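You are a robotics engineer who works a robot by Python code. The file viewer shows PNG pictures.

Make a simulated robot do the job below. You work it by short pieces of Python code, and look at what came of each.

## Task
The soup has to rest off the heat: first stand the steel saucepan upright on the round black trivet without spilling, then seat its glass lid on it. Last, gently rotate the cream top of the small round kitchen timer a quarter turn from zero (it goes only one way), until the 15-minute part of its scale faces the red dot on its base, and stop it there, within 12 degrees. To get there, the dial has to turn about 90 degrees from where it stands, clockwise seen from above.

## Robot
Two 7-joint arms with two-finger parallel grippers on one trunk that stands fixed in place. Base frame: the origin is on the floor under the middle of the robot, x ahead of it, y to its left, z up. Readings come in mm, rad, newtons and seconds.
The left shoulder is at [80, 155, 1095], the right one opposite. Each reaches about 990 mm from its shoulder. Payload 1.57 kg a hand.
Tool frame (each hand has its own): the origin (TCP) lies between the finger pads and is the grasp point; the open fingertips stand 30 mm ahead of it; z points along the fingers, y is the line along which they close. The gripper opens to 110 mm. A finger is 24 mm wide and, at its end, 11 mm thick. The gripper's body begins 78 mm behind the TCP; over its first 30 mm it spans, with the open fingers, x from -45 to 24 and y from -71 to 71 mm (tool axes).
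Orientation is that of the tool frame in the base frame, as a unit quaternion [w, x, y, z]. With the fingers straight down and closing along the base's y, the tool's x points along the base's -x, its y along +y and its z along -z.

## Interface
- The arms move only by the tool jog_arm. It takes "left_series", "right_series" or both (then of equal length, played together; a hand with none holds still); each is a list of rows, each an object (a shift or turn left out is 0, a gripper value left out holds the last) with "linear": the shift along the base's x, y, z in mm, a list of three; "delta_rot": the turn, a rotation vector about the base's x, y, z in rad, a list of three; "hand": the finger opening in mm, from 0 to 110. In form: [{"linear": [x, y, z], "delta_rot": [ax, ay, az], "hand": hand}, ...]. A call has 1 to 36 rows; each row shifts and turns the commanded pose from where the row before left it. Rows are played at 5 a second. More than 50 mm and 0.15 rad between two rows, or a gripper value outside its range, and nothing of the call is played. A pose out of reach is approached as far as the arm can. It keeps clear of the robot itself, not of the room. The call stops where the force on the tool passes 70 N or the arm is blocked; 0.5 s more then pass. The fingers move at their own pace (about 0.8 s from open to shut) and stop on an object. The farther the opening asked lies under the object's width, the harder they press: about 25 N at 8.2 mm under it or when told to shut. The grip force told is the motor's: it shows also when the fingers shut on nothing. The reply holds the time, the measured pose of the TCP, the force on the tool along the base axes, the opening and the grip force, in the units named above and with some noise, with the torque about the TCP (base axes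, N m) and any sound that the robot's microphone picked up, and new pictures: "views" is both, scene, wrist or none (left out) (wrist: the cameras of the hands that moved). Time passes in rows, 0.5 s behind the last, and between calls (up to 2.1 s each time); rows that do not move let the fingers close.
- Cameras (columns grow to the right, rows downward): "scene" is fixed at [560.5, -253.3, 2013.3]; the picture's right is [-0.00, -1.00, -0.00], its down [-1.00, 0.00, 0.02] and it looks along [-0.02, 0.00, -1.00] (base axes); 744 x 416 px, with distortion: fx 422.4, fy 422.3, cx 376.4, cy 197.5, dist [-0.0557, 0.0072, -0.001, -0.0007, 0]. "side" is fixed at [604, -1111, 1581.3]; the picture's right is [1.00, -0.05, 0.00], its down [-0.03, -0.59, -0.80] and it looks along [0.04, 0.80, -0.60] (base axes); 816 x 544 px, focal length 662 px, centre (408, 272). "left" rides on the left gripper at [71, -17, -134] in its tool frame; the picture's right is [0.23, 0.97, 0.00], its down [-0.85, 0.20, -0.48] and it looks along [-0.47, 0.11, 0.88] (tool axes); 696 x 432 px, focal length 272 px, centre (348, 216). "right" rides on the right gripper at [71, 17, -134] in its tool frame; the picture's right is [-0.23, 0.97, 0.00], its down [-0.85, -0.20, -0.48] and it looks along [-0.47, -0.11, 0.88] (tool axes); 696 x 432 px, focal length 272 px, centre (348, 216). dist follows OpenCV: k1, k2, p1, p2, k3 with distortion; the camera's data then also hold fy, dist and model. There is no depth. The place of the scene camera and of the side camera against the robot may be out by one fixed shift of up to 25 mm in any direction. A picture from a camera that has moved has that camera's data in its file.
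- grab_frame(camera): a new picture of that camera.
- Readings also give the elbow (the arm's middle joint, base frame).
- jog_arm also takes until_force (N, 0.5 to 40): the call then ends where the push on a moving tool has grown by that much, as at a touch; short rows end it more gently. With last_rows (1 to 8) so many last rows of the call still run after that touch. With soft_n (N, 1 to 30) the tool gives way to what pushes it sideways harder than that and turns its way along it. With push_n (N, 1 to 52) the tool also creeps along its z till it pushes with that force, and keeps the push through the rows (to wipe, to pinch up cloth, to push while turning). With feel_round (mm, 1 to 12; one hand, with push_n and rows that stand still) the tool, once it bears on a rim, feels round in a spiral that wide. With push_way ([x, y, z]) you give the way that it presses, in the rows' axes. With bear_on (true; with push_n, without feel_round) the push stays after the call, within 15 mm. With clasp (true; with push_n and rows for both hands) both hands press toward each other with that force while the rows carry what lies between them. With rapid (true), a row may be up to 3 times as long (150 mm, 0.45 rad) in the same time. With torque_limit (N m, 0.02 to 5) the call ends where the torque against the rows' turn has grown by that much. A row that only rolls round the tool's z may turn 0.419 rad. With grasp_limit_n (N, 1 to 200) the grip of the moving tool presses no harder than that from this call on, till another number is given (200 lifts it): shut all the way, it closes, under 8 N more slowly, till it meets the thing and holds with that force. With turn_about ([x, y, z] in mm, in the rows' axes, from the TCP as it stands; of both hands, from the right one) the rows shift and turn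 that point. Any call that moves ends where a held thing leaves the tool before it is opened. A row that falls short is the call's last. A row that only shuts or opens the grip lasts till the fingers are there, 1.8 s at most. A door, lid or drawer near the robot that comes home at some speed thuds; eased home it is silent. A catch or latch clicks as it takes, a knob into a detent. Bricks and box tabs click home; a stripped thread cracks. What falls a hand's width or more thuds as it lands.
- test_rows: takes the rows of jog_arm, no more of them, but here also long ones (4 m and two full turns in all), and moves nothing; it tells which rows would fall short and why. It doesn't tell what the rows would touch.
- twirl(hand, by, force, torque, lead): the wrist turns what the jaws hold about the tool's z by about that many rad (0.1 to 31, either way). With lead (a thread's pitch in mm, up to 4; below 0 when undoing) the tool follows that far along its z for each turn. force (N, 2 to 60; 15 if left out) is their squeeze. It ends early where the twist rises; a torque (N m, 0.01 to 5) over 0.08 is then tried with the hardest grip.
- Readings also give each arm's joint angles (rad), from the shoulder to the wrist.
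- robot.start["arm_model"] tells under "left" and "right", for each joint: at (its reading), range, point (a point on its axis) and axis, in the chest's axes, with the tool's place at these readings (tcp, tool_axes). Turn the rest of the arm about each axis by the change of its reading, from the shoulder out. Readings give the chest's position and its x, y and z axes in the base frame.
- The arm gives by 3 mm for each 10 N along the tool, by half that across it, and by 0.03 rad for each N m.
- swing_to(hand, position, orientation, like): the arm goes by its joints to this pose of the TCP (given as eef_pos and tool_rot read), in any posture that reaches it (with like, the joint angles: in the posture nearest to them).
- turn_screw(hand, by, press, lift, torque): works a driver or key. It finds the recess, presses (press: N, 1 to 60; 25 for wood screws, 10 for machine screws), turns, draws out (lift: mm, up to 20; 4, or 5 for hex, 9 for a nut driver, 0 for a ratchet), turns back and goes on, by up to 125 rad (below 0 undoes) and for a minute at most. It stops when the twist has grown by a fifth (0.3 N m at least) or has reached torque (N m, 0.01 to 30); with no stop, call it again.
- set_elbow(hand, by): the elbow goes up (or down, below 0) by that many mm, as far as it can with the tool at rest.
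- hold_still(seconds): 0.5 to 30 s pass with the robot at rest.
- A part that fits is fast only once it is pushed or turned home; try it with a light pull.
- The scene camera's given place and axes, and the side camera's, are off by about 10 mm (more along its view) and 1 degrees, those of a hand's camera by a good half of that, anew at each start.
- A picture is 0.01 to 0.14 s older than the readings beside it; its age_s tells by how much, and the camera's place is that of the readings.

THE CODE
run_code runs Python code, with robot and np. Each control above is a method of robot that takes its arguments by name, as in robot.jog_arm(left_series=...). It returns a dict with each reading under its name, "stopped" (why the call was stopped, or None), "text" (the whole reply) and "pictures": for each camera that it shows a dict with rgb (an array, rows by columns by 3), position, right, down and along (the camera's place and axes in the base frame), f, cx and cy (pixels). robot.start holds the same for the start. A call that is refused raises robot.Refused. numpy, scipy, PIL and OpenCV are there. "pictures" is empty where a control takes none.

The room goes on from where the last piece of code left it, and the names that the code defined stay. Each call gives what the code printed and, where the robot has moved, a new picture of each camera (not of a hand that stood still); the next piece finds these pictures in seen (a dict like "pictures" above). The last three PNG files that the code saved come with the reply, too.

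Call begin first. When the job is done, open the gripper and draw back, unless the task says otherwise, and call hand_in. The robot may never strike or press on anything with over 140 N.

Request:
begin()

```text
The code runs in /workdir/runs/start0.
time: 0.0
left_eef_pos: [511.1, 53.5, 1241.8]
left_tool_rot: [-0.002, 0.0, 1.0, 0.0]
left_ft_force: [-0.3, 0.4, 0.6]
left_ft_torque: [-0.02, -0.02, -0.01]
left_opening: 110.2
left_finger_force: 0.1
left_joint angles: [-0.349, 0.175, 0.014, 1.536, -0.154, 1.487, 0.379]
left_elbow: [182.5, 181.1, 1474.8]
right_eef_pos: [419.7, -377.9, 1251.7]
right_tool_rot: [-0.001, 0.0, 1.0, -0.001]
right_ft_force: [0.3, -0.1, 0.3]
right_ft_torque: [0.02, 0.03, -0.02]
right_opening: 110.0
right_finger_force: 0.1
right_joint angles: [0.407, -0.042, -0.024, 1.618, -0.147, 1.497, -0.426]
right_elbow: [99.0, -224.9, 1480.4]
chest position: [82.5, -1.5, 1093.5]
chest axes: [[1.0, -0.0002, -0.0024], [0.0002, 1.0, 0.0006], [0.0024, -0.0006, 1.0]]
at 0 s; pictures: scene, right, left, side
```

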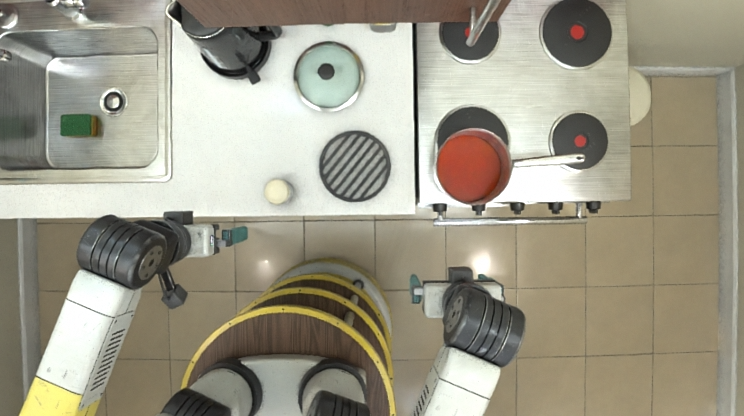

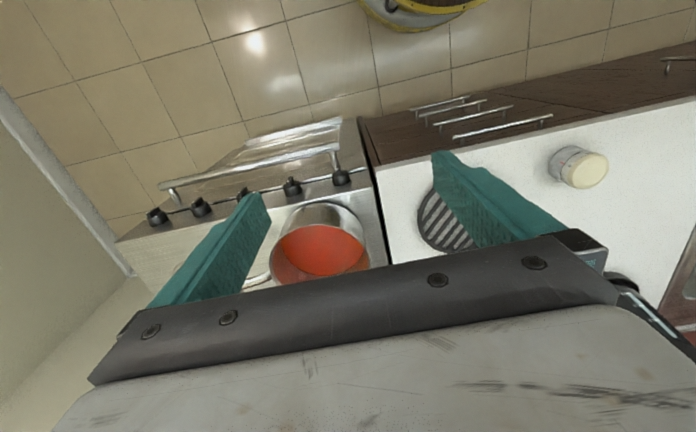

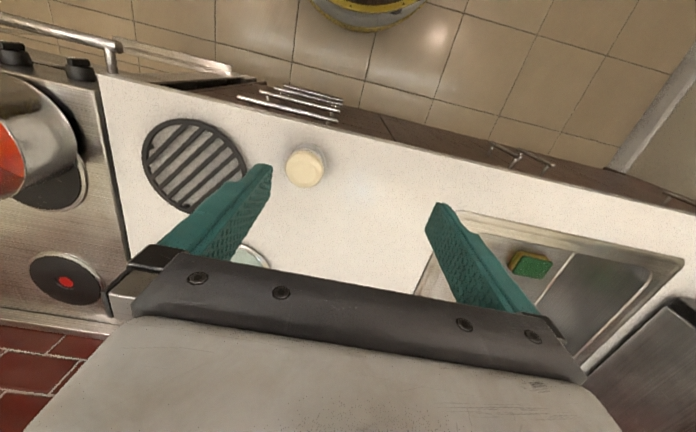

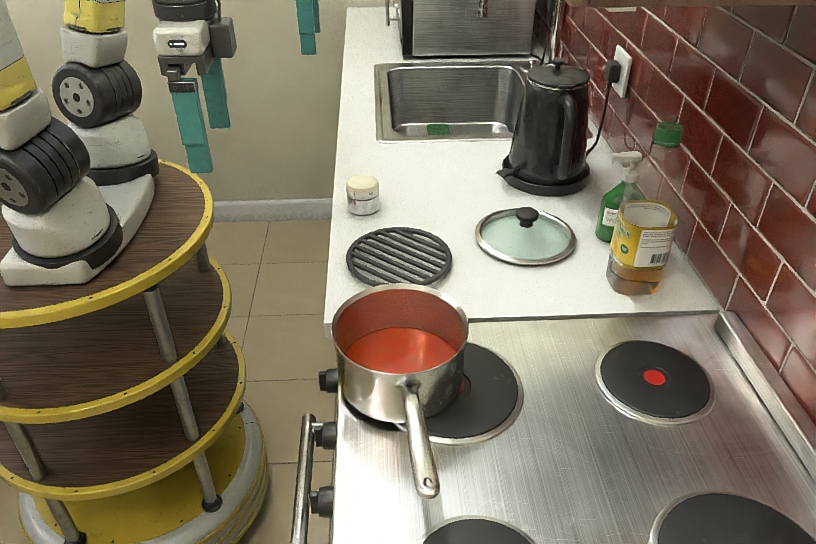

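```python
import numpy as np, cv2
from PIL import Image
print(robot.start.keys())
for k,v in robot.start['pictures'].items():
    print(k,{a:(b if a!='rgb' else b.shape) for a,b in v.items()})
print(robot.start['arm_model'])
def crop(p,x0,y0,x1,y1,s,name):
    im=Image.fromarray(p['rgb'] if isinstance(p,dict) else p).crop((x0,y0,x1,y1))
    im=im.resize((int(im.width*s),int(im.height*s)),Image.BICUBIC); im.save(name)
P0=robot.start['pictures']
crop(P0['scene'],240,20,620,240,3.5,'a.png')
crop(P0['side'],310,150,600,520,3,'b.png')
```

```text
dict_keys(['stopped', 'text', 'time', 'left_eef_pos', 'left_tool_rot', 'left_ft_force', 'left_ft_torque', 'left_opening', 'left_finger_force', 'left_joint angles', 'left_elbow', 'right_eef_pos', 'right_tool_rot', 'right_ft_force', 'right_ft_torque', 'right_opening', 'right_finger_force', 'right_joint angles', 'right_elbow', 'chest position', 'chest axes', 'pictures', 'arm_model'])
scene {'position': array([ 560.5, -253.3, 2013.3]), 'right': array([-2.e-04, -1.e+00, -2.e-04]), 'down': array([-9.999e-01,  2.000e-04,  1.530e-02]), 'along': array([-1.530e-02,  2.000e-04, -9.999e-01]), 'f': 422.4, 'cx': 376.4, 'cy': 197.5, 'fy': 422.3, 'dist': array([-0.0557,  0.0072, -0.001 , -0.0007,  0.    ]), 'model': 'radial', 'age_s': 0.03, 'rgb': (416, 744, 3)}
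right {'position': array([ 348.8, -361.1, 1383.9]), 'right': array([2.265e-01, 9.740e-01, 9.000e-04]), 'down': array([ 0.8557, -0.1994,  0.4776]), 'along': array([ 0.4653, -0.1074, -0.8786]), 'f': 271.5, 'cx': 348.0, 'cy': 216.0, 'age_s': 0.043, 'rgb': (432, 696, 3)}
left {'position': array([ 437.6,   36.3, 1374.1]), 'right': array([-2.262e-01,  9.741e-01,  3.000e-04]), 'down': array([0.8559, 0.1986, 0.4774]), 'along': array([ 0.465 ,  0.1083, -0.8786]), 'f': 271.5, 'cx': 348.0, 'cy': 216.0, 'age_s': 0.049, 'rgb': (432, 696, 3)}
side {'position': array([  604. , -1111. ,  1581.3]), 'right': array([ 0.9986, -0.0527,  0.    ]), 'down': array([-0.0314, -0.595 , -0.8031]), 'along': array([ 0.0423,  0.802 , -0.5958]), 'f': 661.8, 'cx': 408.0, 'cy': 272.0, 'age_s': 0.024, 'rgb': (544, 816, 3)}
{'left': {'at': [-0.34889, 0.17488, 0.01379, 1.53589, -0.15307, 1.48772, 0.37926], 'range': [[-2.25147, 2.25147], [-1.46608, 2.05949], [-2.56563, 2.56563], [0.03491, 2.56563], [-2.86234, 2.86234], [-2.00713, 2.00713], [-3.00197, 3.00197]], 'point': [[-2.3, 131.6, -147.8], [-2.7, 155.6, 0.2], [16.3, 167.2, 115.8], [96.0, 180.0, 381.0], [204.0, 143.2, 410.1], [423.0, 55.9, 391.4], [423.3, 55.8, 321.4]], 'axis': [[-0.0024, 0.1599, 0.9871], [0.3423, 0.9276, -0.1494], [-0.1612, -0.0987, -0.982], [0.3549, 0.9226, -0.151], [-0.926, 0.3692, 0.0793], [0.3704, 0.9289, 0.001], [-0.0038, 0.0005, 1.0]], 'slides': [False, False, False, False, False, False, False], 'tcp': [424.0, 55.7, 148.4], 'tool_axes': [[-1.0, 0.0002, -0.0038], [0.0002, 1.0, -0.0005], [0.0038, -0.0005, -1.0]]}, 'right': {'at': [0.40649, -0.04259, -0.02496, 1.61827, -0.14608, 1.49784, -0.42551], 'range': [[-2.25147, 2.25147], [-1.46608, 2.05949], [-2.56563, 2.56563], [0.03491, 2.56563], [-2.86234, 2.86234], [-2.00713, 2.00713], [-3.00197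, 3.00197]], 'point': [[-2.3, -130.6, -147.7], [-2.7, -154.4, 0.4], [-7.5, -171.1, 116.8], [16.0, -226.2, 387.4], [117.2, -278.3, 417.8], [332.1, -375.7, 401.4], [332.4, -375.7, 331.4]], 'axis': [[0.0024, 0.1587, -0.9873], [0.3949, 0.9069, 0.1468], [-0.0415, -0.142, 0.989], [0.4177, 0.8968, 0.1463], [0.9086, -0.4119, -0.069], [0.413, 0.9107, 0.0011], [0.0039, -0.0005, -1.0]], 'slides': [False, False, False, False, False, False, False], 'tcp': [333.1, -375.8, 158.4], 'tool_axes': [[-1.0, 0.0003, -0.0039], [0.0003, 1.0, -0.0005], [0.0039, -0.0005, -1.0]]}}
at 0 s; pictures: a.png, b.png
```

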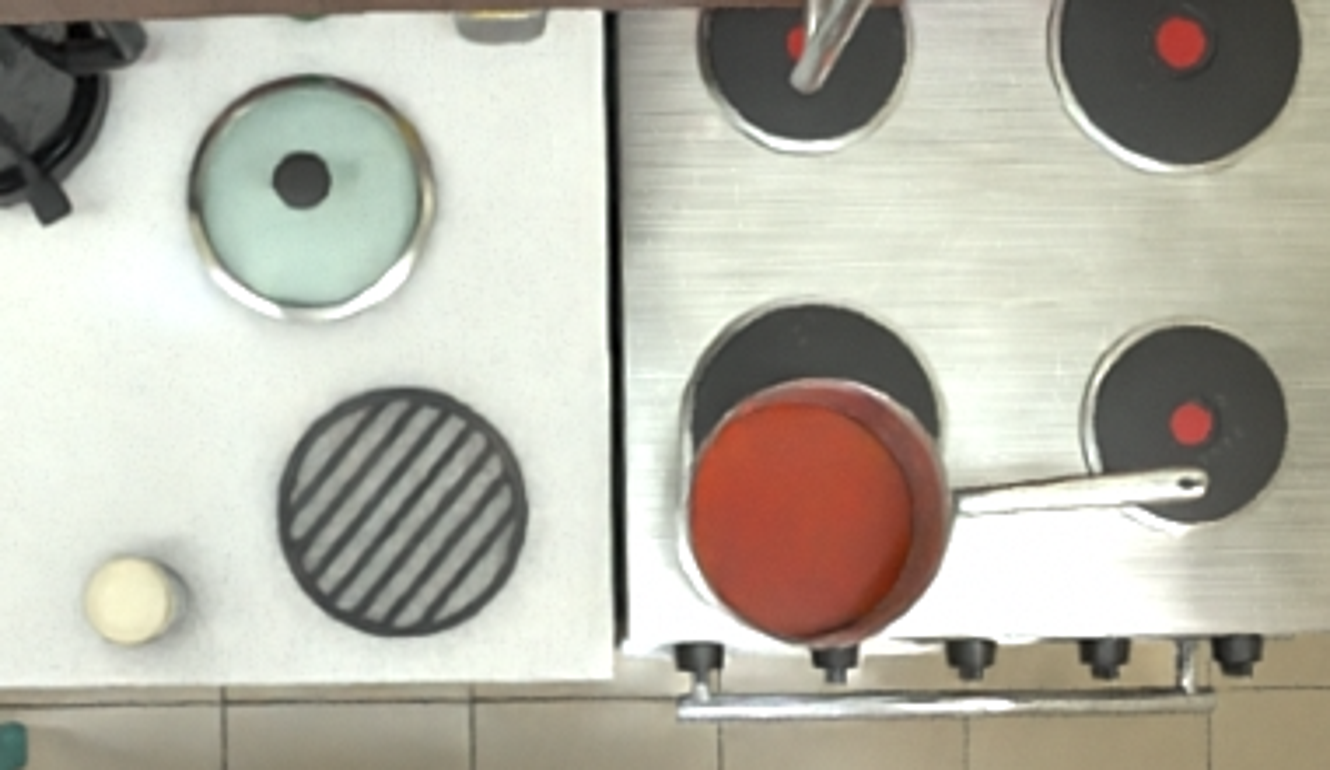

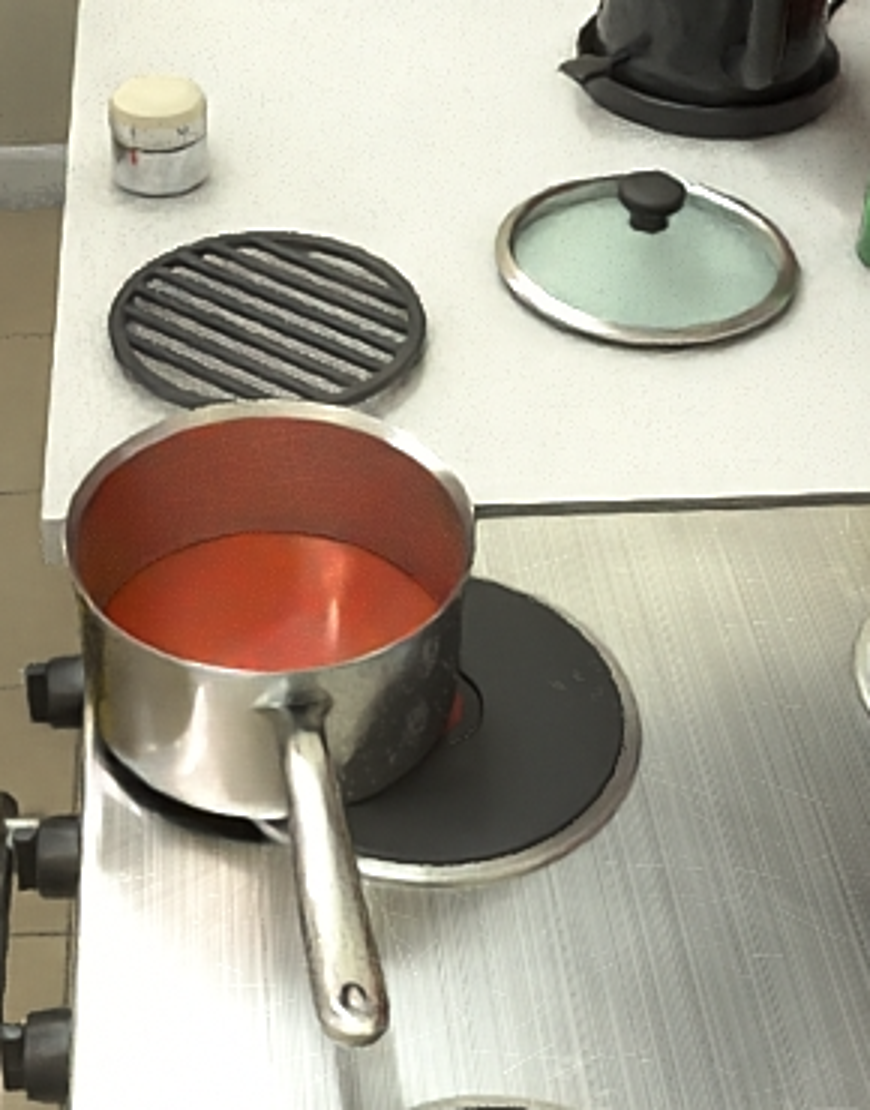

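```python
from scipy.spatial.transform import Rotation as Rot
def ray(p,u,v):
    fx=p['f']; fy=p.get('fy',fx)
    if 'dist' in p:
        K=np.array([[fx,0,p['cx']],[0,fy,p['cy']],[0,0,1.]])
        x,y=cv2.undistortPoints(np.array([[[u,v]]],float),K,np.array(p['dist'],float))[0,0]
    else:
        x,y=(u-p['cx'])/fx,(v-p['cy'])/fy
    d=x*np.array(p['right'])+y*np.array(p['down'])+np.array(p['along'])
    return np.array(p['position'],float),d/np.linalg.norm(d)
def onz(p,u,v,z):
    o,d=ray(p,u,v); return o+d*(z-o[2])/d[2]
def tri(*obs):
    A=np.zeros((3,3));b=np.zeros(3);rs=[]
    for p,u,v in obs:
        o,d=ray(p,u,v);M=np.eye(3)-np.outer(d,d);A+=M;b+=M@o;rs.append((o,M))
    X=np.linalg.solve(A,b)
    return X.round(1),[round(float(np.linalg.norm(M@(X-o))),1) for o,M in rs]
def proj(p,X):
    X=np.atleast_2d(np.array(X,float))-p['position']
    x=X@p['right']/(X@p['along']);y=X@p['down']/(X@p['along'])
    if 'dist' in p:
        k1,k2,p1,p2,k3=p['dist'];r2=x*x+y*y;c=1+k1*r2+k2*r2**2+k3*r2**3
        x,y=x*c+2*p1*x*y+p2*(r2+2*x*x),y*c+p1*(r2+2*y*y)+2*p2*x*y
    return np.stack([p['cx']+p['f']*x,p['cy']+p.get('fy',p['f'])*y],1)
S,D,L,R=P0['scene'],P0['side'],P0['left'],P0['right']
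sc=lambda x,y:(S,240+x/3.5,20+y/3.5)
sd=lambda x,y:(D,310+x/3,150+y/3)
print('knob',tri(sc(301,179),sd(652,187)))
print('trivet',tri(sc(402,511),sd(267,320)),tri(sc(402,511),sd(267,320),(L,194,166)))
print('timer',tri(sc(129,601),sd(158,97)),tri(sc(129,601),sd(158,97),(L,304,168),(R,589,170)))
print('hole',tri(sc(1187,484),sd(352,996)))
print('hroot',tri(sc(957,503),sd(303,725)))
print('rim',tri(sc(820,511),sd(270,532)))
print('reddot',tri((S,577,32),(D,654,377)), tri((S,468,33),(D,654,377),(L,66,282)))
print('corner',tri(sc(612,677),sd(42,518)))
print('lid',tri(sc(312,197),sd(648,258)))
```

```text
knob (array([ 860.7, -129.3,  973.1]), [4.6, 4.6])
trivet (array([ 630.6, -198.1,  935.6]), [6.3, 6.3]) (array([ 633.5, -191.2,  929. ]), [11.0, 4.1, 7.6])
timer (array([567.8,  -7.5, 974.7]), [9.0, 9.0]) (array([574. ,  -6.4, 970.4]), [15.1, 4.4, 12.4, 10.9])
hole (array([ 639.7, -724.6, 1043.7]), [3.2, 3.2])
hroot (array([ 630.5, -579.4, 1013.4]), [5.0, 5.0])
rim (array([ 623.1, -482.2, 1027.3]), [4.0, 4.0])
reddot (array([ 880.1, -674.8, 1127.8]), [17.6, 17.6]) (array([ 977.4, -483.5,  918.1]), [9.9, 2.5, 8.5])
corner (array([ 510.2, -351.6,  927.3]), [7.4, 7.4])
lid (array([ 862.1, -131.8,  924.9]), [5.6, 5.6])
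at 0 s; pictures: none, as the robot has not moved
```

```python
state=dict(robot.start)
def q2R(q): return Rot.from_quat([q[1],q[2],q[3],q[0]])
def R2q(R):
    q=R.as_quat(); return [float(q[3]),float(q[0]),float(q[1]),float(q[2])]
RD=q2R([0,0,1,0])
def yawR(deg,pitch=0): 
    return Rot.from_euler('z',deg,degrees=True)*Rot.from_euler('y',-pitch,degrees=True)*RD
def upd(r):
    global state
    state={**state,**{k:v for k,v in r.items() if k!='pictures'}}
    return r
def show(h,r=None):
    r=r or state
    Rm=q2R(r[h+'_tool_rot']).as_matrix()
    print(h,'t',r['time'],'pos',np.round(r[h+'_eef_pos'],1),'z',Rm[:,2].round(3),'y',Rm[:,1].round(3),'F',np.round(r[h+'_ft_force'],1),'T',np.round(r[h+'_ft_torque'],2),'open',r[h+'_opening'],'grip',r[h+'_finger_force'],'stop',r['stopped'])
def mkrows(d,rv=(0,0,0),step=30,rstep=0.12,hand=None,smooth=False):
    d=np.array(d,float);rv=np.array(rv,float)
    n=max(1,int(np.ceil(np.linalg.norm(d)/step)),int(np.ceil(np.linalg.norm(rv)/rstep)))
    if smooth:
        n=int(np.ceil(n*1.57)); s=(1-np.cos(np.linspace(0,np.pi,n+1)))/2; w=np.diff(s)
    else: w=np.ones(n)/n
    rows=[{'linear':[float(x) for x in d*k],'delta_rot':[float(x) for x in rv*k]} for k in w]
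    if hand is not None:
        for r in rows:r['hand']=float(hand)
    return rows
def play(h,rows,**kw):
    r=None
    for i in range(0,len(rows),36):
        r=upd(robot.jog_arm(**{h+'_series':rows[i:i+36]},**kw))
        if r['stopped']: break
    return r
def delta(h,pos=None,R=None):
    d=np.zeros(3) if pos is None else np.array(pos,float)-np.array(state[h+'_eef_pos'])
    rv=np.zeros(3) if R is None else (R*q2R(state[h+'_tool_rot']).inv()).as_rotvec()
    return d,rv
def goto(h,pos=None,R=None,hand=None,step=30,rstep=0.12,smooth=False,**kw):
    d,rv=delta(h,pos,R)
    r=play(h,mkrows(d,rv,step,rstep,hand,smooth)+[{}],**kw);show(h);return r
views={}
def snap(name,cam):
    r=robot.grab_frame(camera=cam)
    p=r['pictures'][cam]; p=dict(p)
    if cam in('left','right'):
        if cam+'_eef_pos' in r: upd(r)
        p['tcp']=np.array(state[cam+'_eef_pos']);p['R']=q2R(state[cam+'_tool_rot']);p['cam']=cam
    views[name]=p
    return p
for c in('left','right'):
    p=dict(P0[c]);p['tcp']=np.array(robot.start[c+'_eef_pos']);p['R']=q2R(robot.start[c+'_tool_rot']);p['cam']=c;views[c[0]+'0']=p
goto('right',[620,-560,1220],yawR(0))
p=snap('r1','right');crop(p,0,0,696,432,2,'a.png')
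print(robot.grab_frame(camera='right').keys())
goto('right',[630,-560,1220],yawR(90))
p=snap('r2','right');crop(p,0,0,696,432,2,'b.png')
print(state['right_joint angles'],state['right_elbow'])
```

```text
right t 2.9 pos [ 600.2 -541.5 1222.7] z [-0.002  0.    -1.   ] y [0. 1. 0.] F [ 0.3 -0.5  0.5] T [ 0.02 -0.04  0.04] open 110.0 grip 0.0 stop None
dict_keys(['stopped', 'text', 'taken', 'pictures'])
right t 3.7 pos [ 601.8 -542.1 1219.3] z [-0.002  0.002 -1.   ] y [-0.116  0.993  0.002] F [-0.1 -0.7  0.9] T [ 0.   -0.04  0.03] open 110.0 grip 0.0 stop None
[0.552, 0.869, -0.054, 0.192, -0.099, 1.99, -0.744] [354.9, -358.7, 1289.9]
at 4 s; pictures: scene, right, side, a.png, b.png
```

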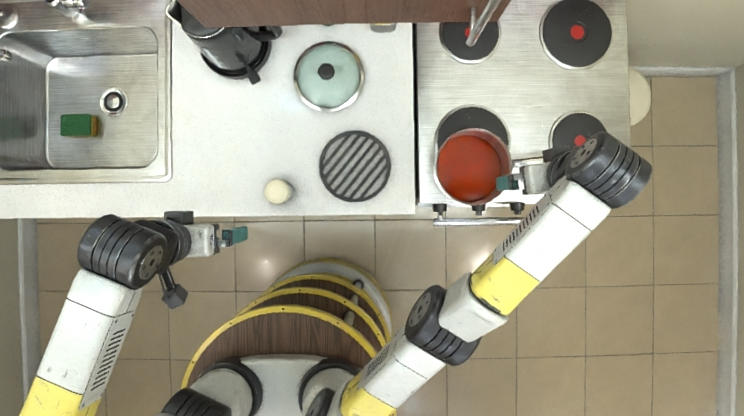

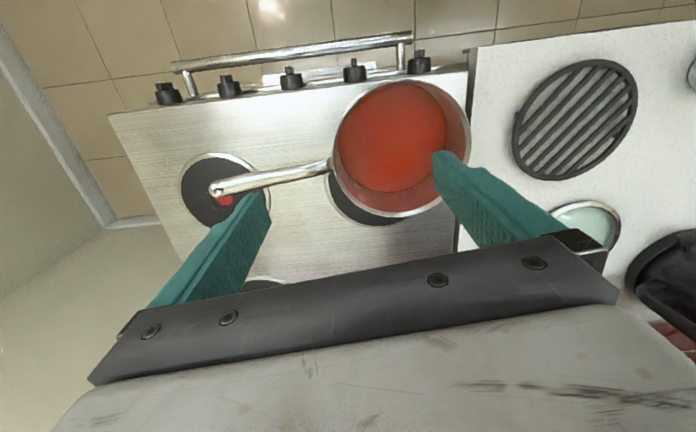

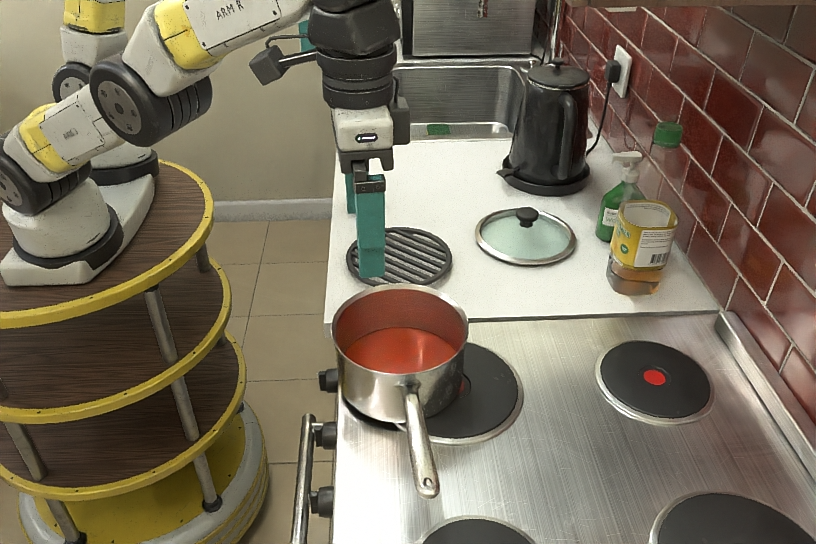

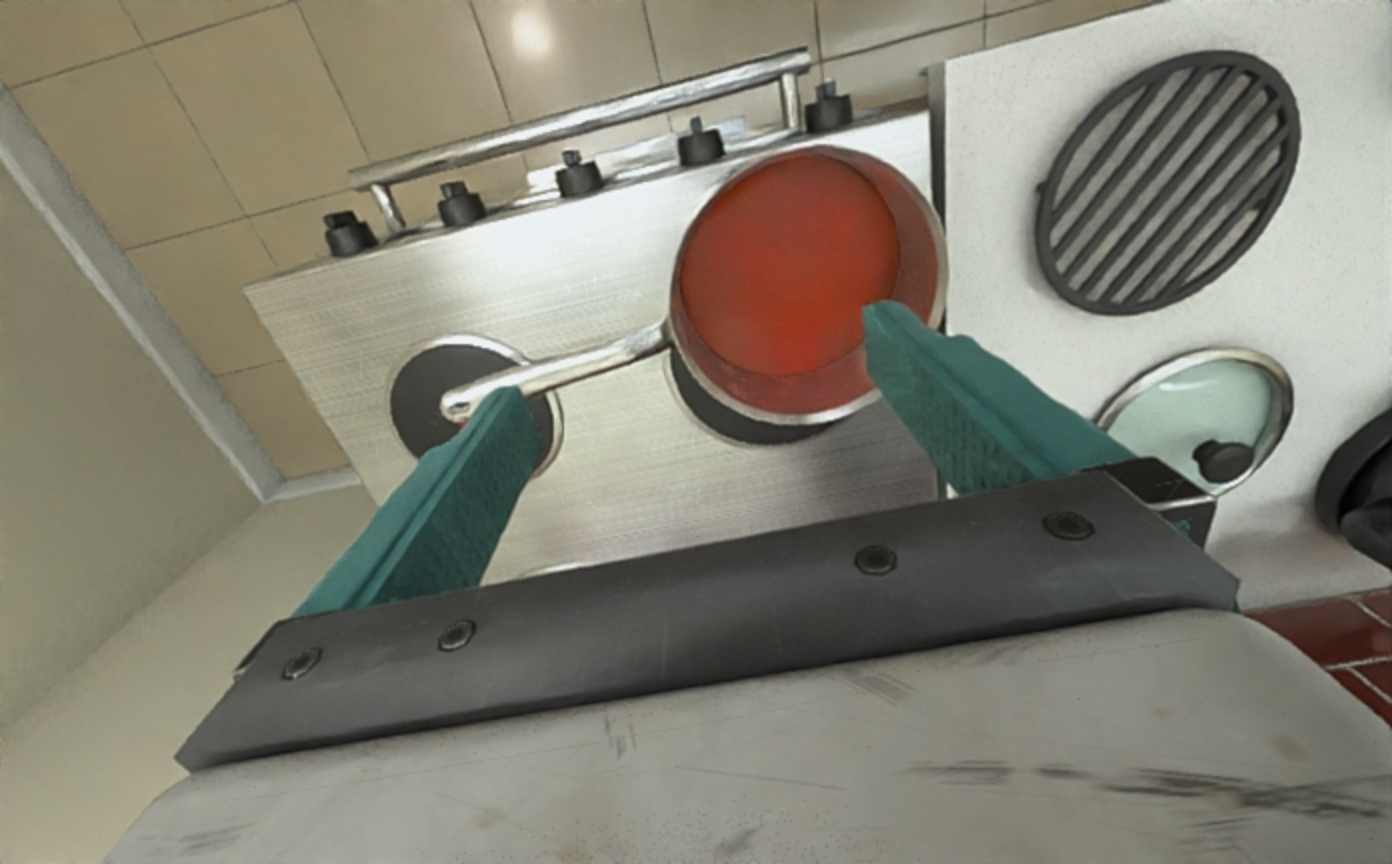

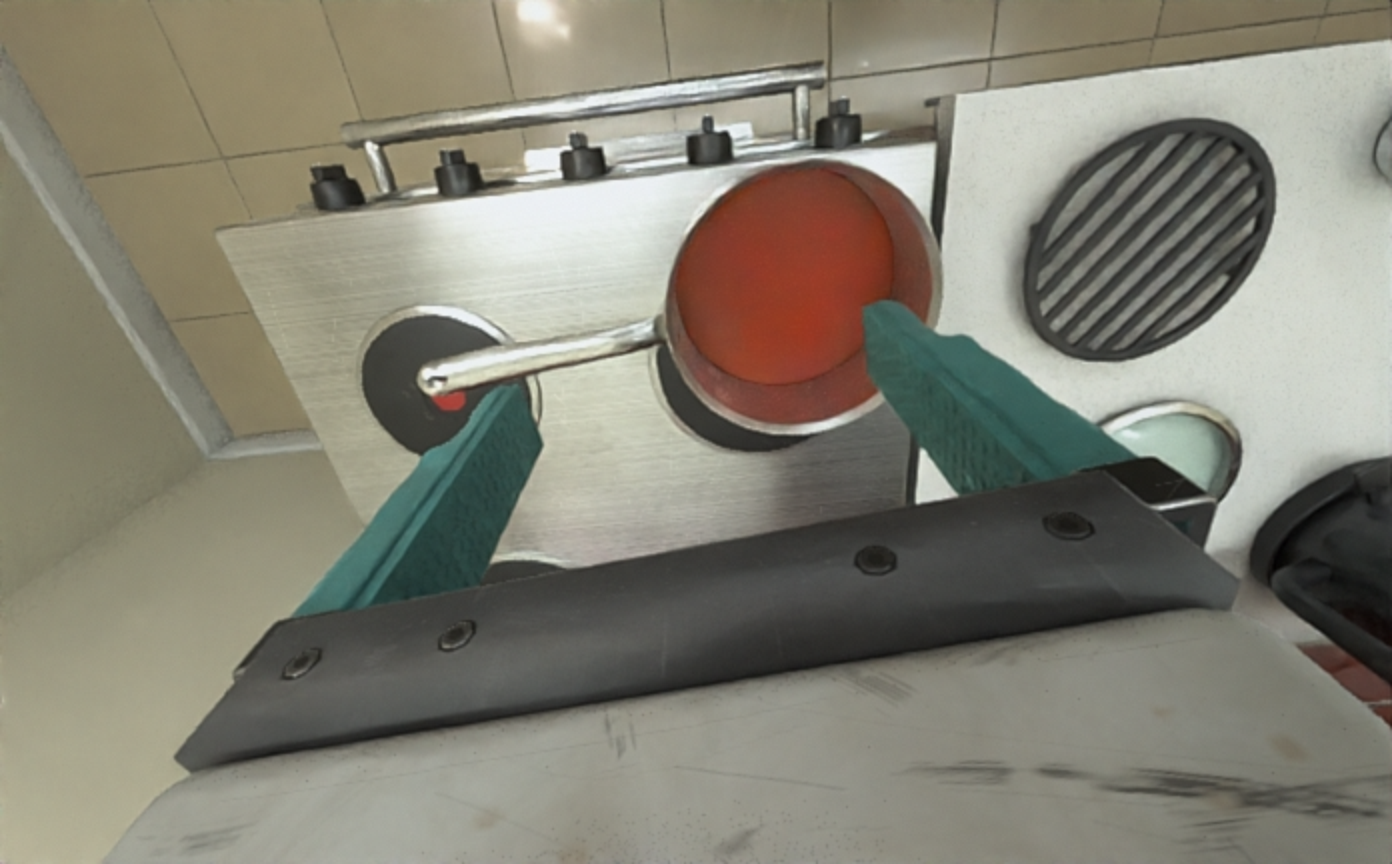

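```python
print(state['text'])
def test(h,*poses):
    pos=np.array(state[h+'_eef_pos']);Rc=q2R(state[h+'_tool_rot']);rows=[]
    for P,Rn in poses:
        rows.append({'linear':[float(x) for x in np.array(P)-pos],'delta_rot':[float(x) for x in (Rn*Rc.inv()).as_rotvec()]});pos=np.array(P,float);Rc=Rn
    r=robot.test_rows(**{h+'_series':rows});print(r['text']);return r
test('right',([570,-500,1150],yawR(0)),([570,-500,1150],yawR(90)),([632,-600,1070],yawR(90)),([632,-600,1015],yawR(90)))
test('right',([570,-500,1150],yawR(0)),([570,-500,1150],yawR(90)),([632,-600,1070],yawR(90,-15)),([632,-600,1015],yawR(90,-15)))
print(yawR(90,-15).as_matrix().round(2))
```

```text
time: 3.7
left_eef_pos: [511.2, 53.1, 1241.9]
left_tool_rot: [-0.002, 0.0, 1.0, 0.001]
left_ft_force: [-1.4, -0.1, 0.6]
left_ft_torque: [0.0, 0.0, 0.0]
left_opening: 110.2
left_finger_force: 0.1
left_joint angles: [-0.349, 0.173, 0.014, 1.538, -0.154, 1.489, 0.38]
left_elbow: [179.3, 179.0, 1476.8]
right_eef_pos: [601.8, -542.1, 1219.3]
right_tool_rot: [-0.001, -0.058, 0.998, 0.001]
right_ft_force: [-0.1, -0.7, 0.9]
right_ft_torque: [0.0, -0.04, 0.03]
right_opening: 110.0
right_finger_force: 0.0
right_joint angles: [0.552, 0.869, -0.054, 0.192, -0.099, 1.99, -0.744]
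right_elbow: [354.9, -358.7, 1289.9]
right hand out of reach, approached as far as the arm can: row 2 (row 2: joint 6 at its end (1 is at the shoulder); short by 5.0 mm and 0.105 rad)
right joints allow a turn about the tool's z of: [3.665, -2.269]
chest position: [84.3, -1.3, 1094.7]
chest axes: [[1.0, 0.0, -0.0032], [0.0, 1.0, 0.0011], [0.0032, -0.0011, 1.0]]
every row is in reach
every row is in reach
[[-0.   -1.   -0.  ]
 [-0.97  0.   -0.26]
 [ 0.26  0.   -0.97]]
at 4 s; pictures: scene, side
```

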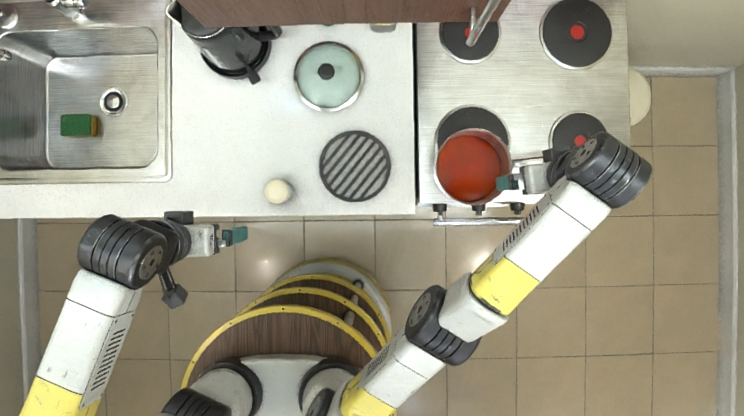

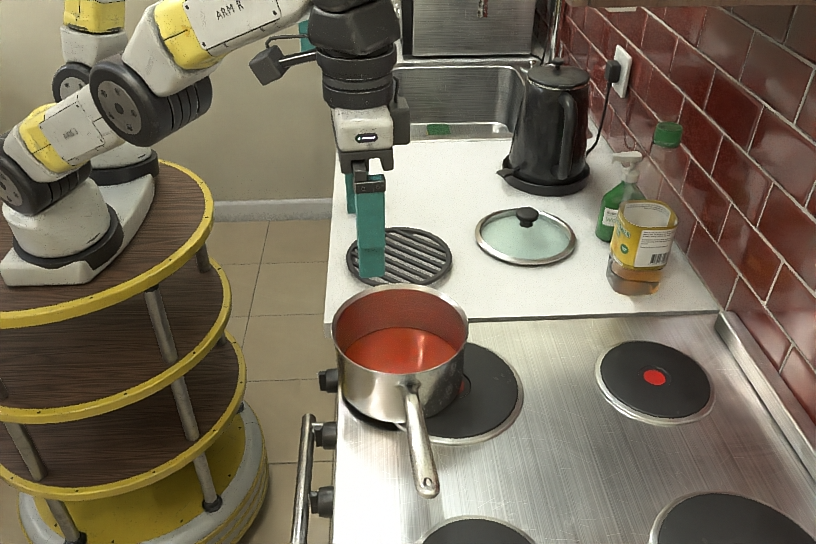

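```python
goto('right',[470,-600,1110],yawR(0,35))
p=snap('r3','right');crop(p,0,0,696,432,2,'a.png')
goto('right',[570,-500,1150],yawR(45))
goto('right',[620,-590,1110],yawR(90))
p=snap('r4','right');crop(p,0,0,696,432,2,'b.png')
goto('right',[625,-380,1150],yawR(90))
p=snap('r5','right');crop(p,0,0,696,432,2,'c.png')
print(state['right_joint angles'],state['right_elbow'])
```

```text
right t 6.7 pos [ 466.4 -597.5 1111.1] z [ 0.574 -0.006 -0.819] y [ 0.007  1.    -0.002] F [ 0.8  0.6 -0.5] T [-0.02 -0.02  0.02] open 110.0 grip 0.0 stop None
right t 9.1 pos [ 570.5 -500.1 1149. ] z [-0.002  0.01  -1.   ] y [-0.707  0.707  0.008] F [-0.6 -0.9  0.2] T [ 0.02  0.02 -0.02] open 110.0 grip 0.1 stop None
right t 11.4 pos [ 621.9 -590.2 1111.6] z [ 0.003  0.003 -1.   ] y [-1.    -0.001 -0.003] F [-0.4  0.3 -0.2] T [0.04 0.01 0.  ] open 110.0 grip 0.0 stop None
right t 14.4 pos [ 624.5 -381.2 1148.5] z [ 0.003  0.    -1.   ] y [-1.     0.    -0.003] F [-0.3  0.  -0.1] T [-0.01  0.02 -0.01] open 110.0 grip 0.1 stop None
[0.45, 0.492, 0.227, 1.187, -0.264, 1.431, -1.791] [283.6, -293.6, 1402.9]
at 14 s; pictures: scene, right, side, a.png, b.png, c.png
```

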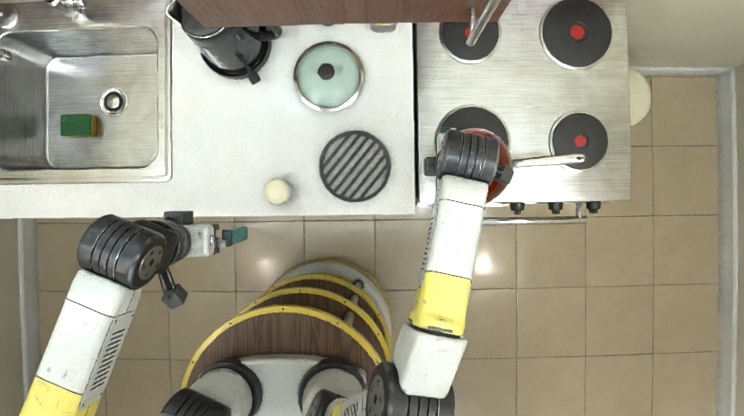

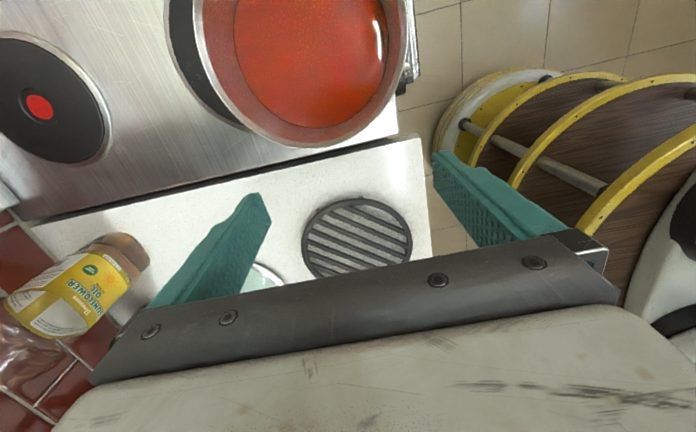

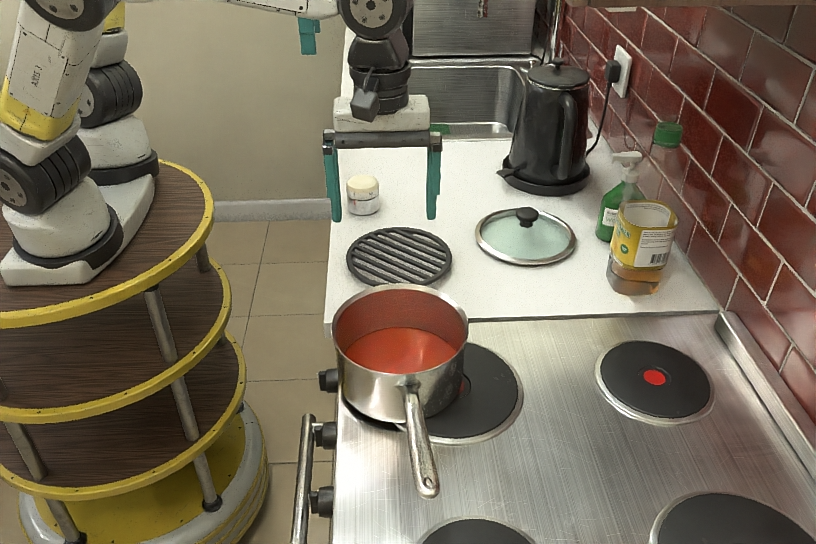

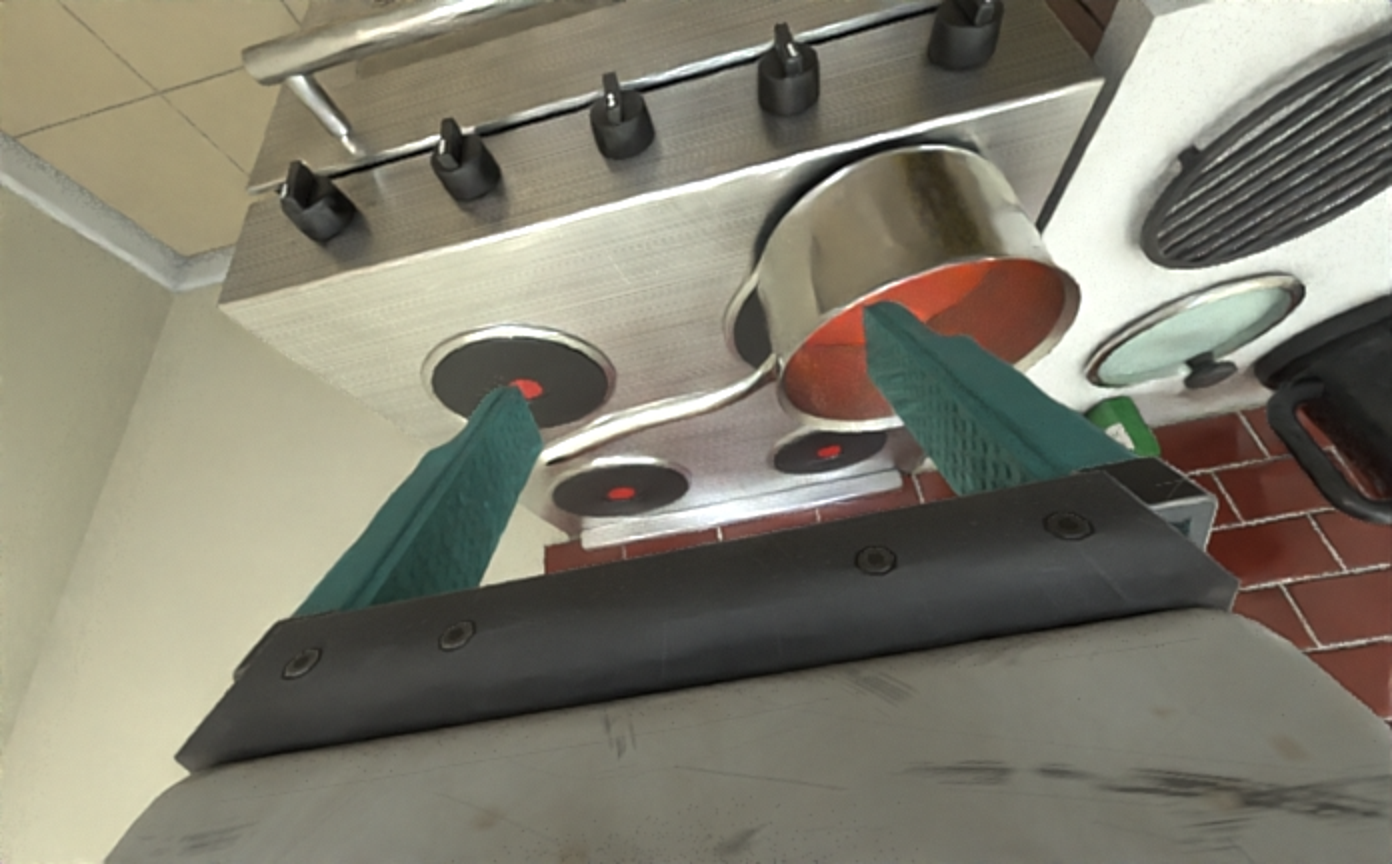

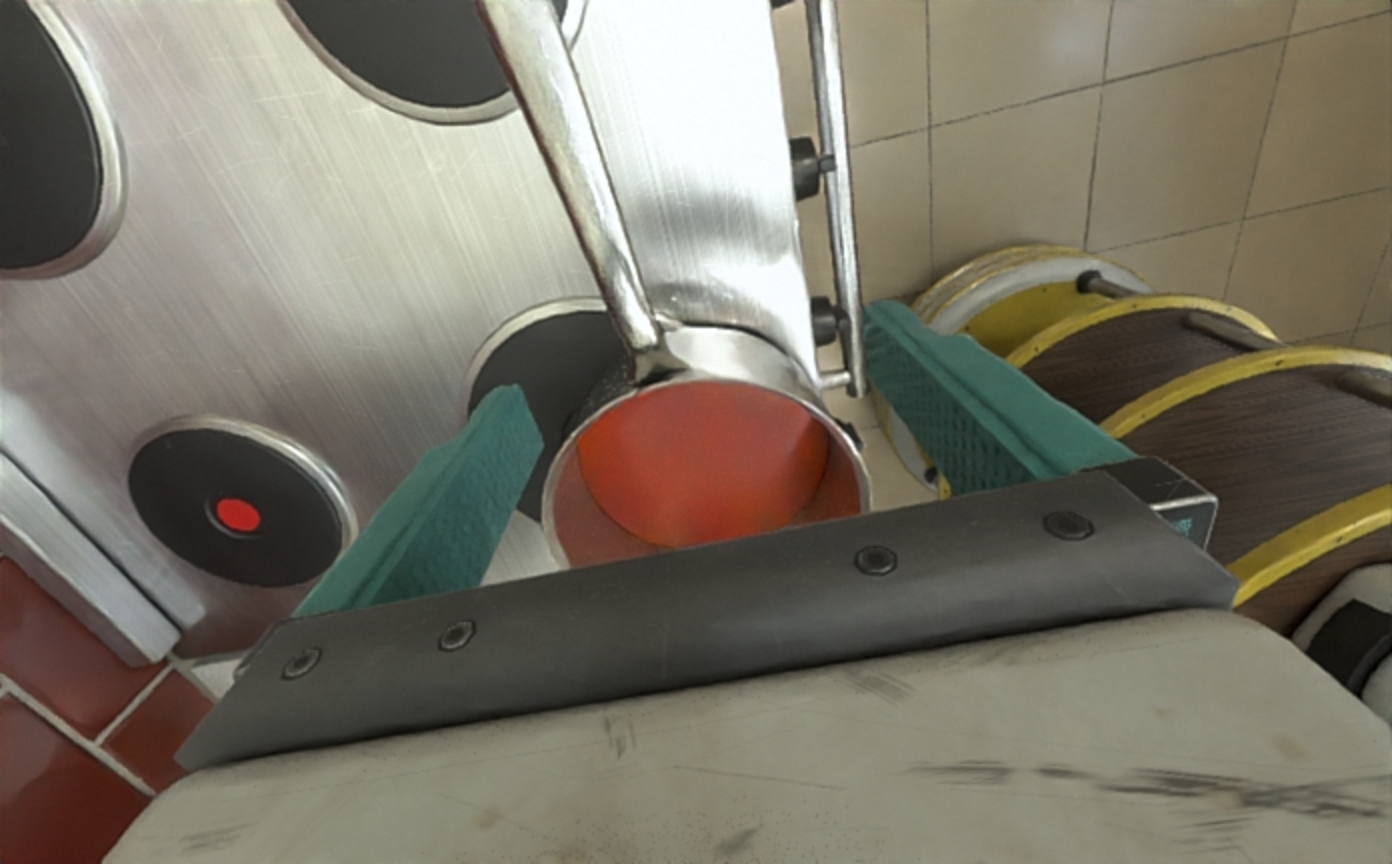

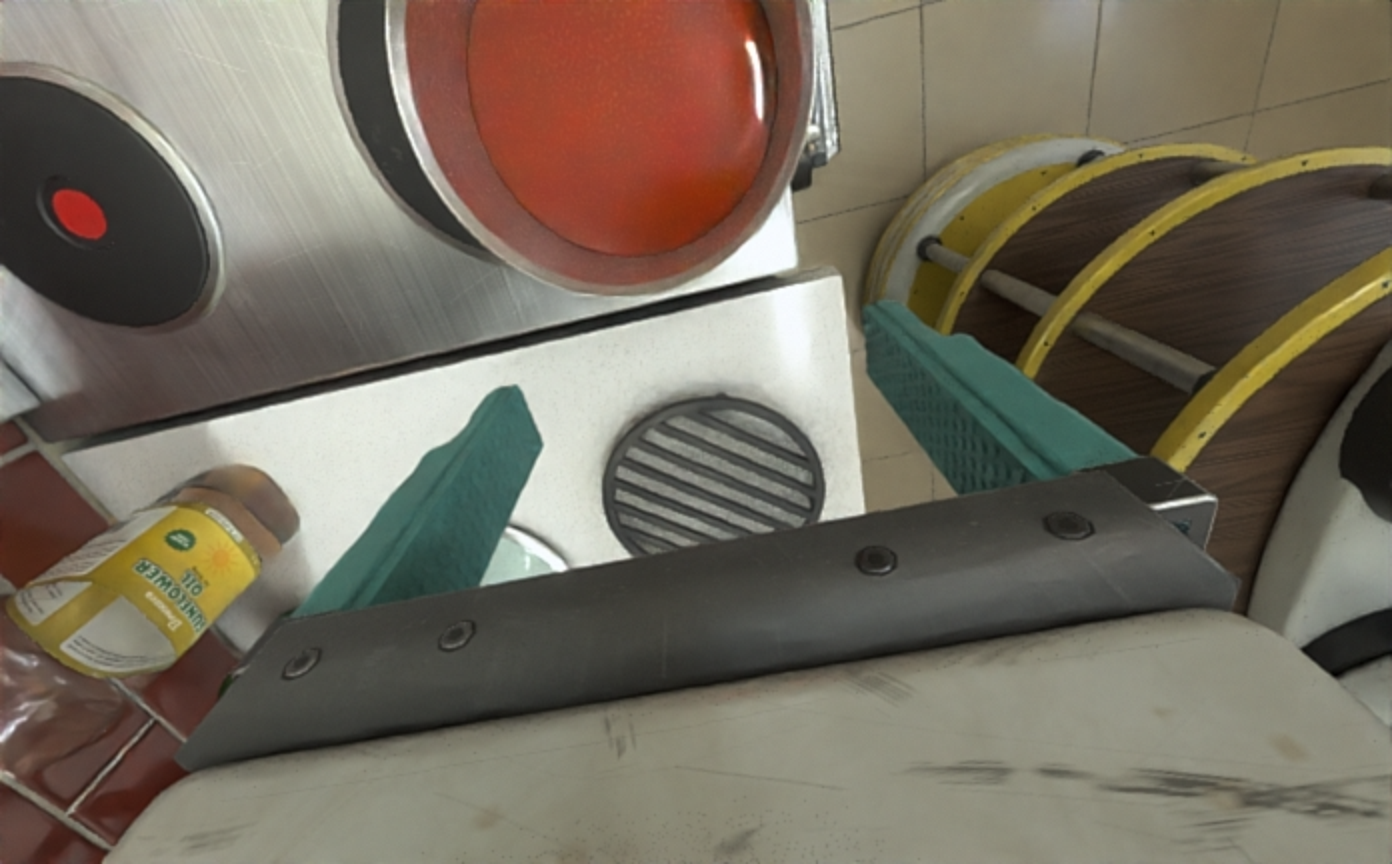

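```python
goto('right',[630,-230,1130],yawR(90))
p=snap('r6','right');crop(p,0,0,696,432,2,'a.png')
goto('right',[660,-260,1110],yawR(0,12))
p=snap('r7','right');crop(p,0,0,696,432,2,'b.png')
goto('right',[560,-430,1180],yawR(30))
goto('left',[640,0,1130],yawR(-20,10))
p=snap('l1','left');crop(p,0,0,696,432,2,'c.png')
```

```text
right t 15.9 pos [ 630.2 -229.3 1130.6] z [-0.007 -0.007 -1.   ] y [-1.     0.003  0.007] F [ 0.  -0.5  0.9] T [0.01 0.03 0.01] open 110.0 grip 0.1 stop None
right t 19.1 pos [ 659.3 -259.7 1108.7] z [ 0.213 -0.006 -0.977] y [-0.001  1.    -0.006] F [ 0.2 -0.2 -0.8] T [-0.03  0.01 -0.02] open 110.0 grip 0.0 stop None
right t 21.0 pos [ 560.4 -429.5 1179.6] z [-0.001  0.004 -1.   ] y [-0.499  0.867  0.004] F [ 0.4 -0.3  0. ] T [-0.03  0.01  0.04] open 110.0 grip 0.0 stop None
left t 23.4 pos [ 638.8    3.3 1129.8] z [ 0.167 -0.064 -0.984] y [ 0.342  0.94  -0.003] F [-0.7  0.1 -1.1] T [ 0.   -0.01  0.01] open 110.2 grip 0.0 stop None
at 23 s; pictures: scene, right, left, side, a.png, b.png, c.png
```

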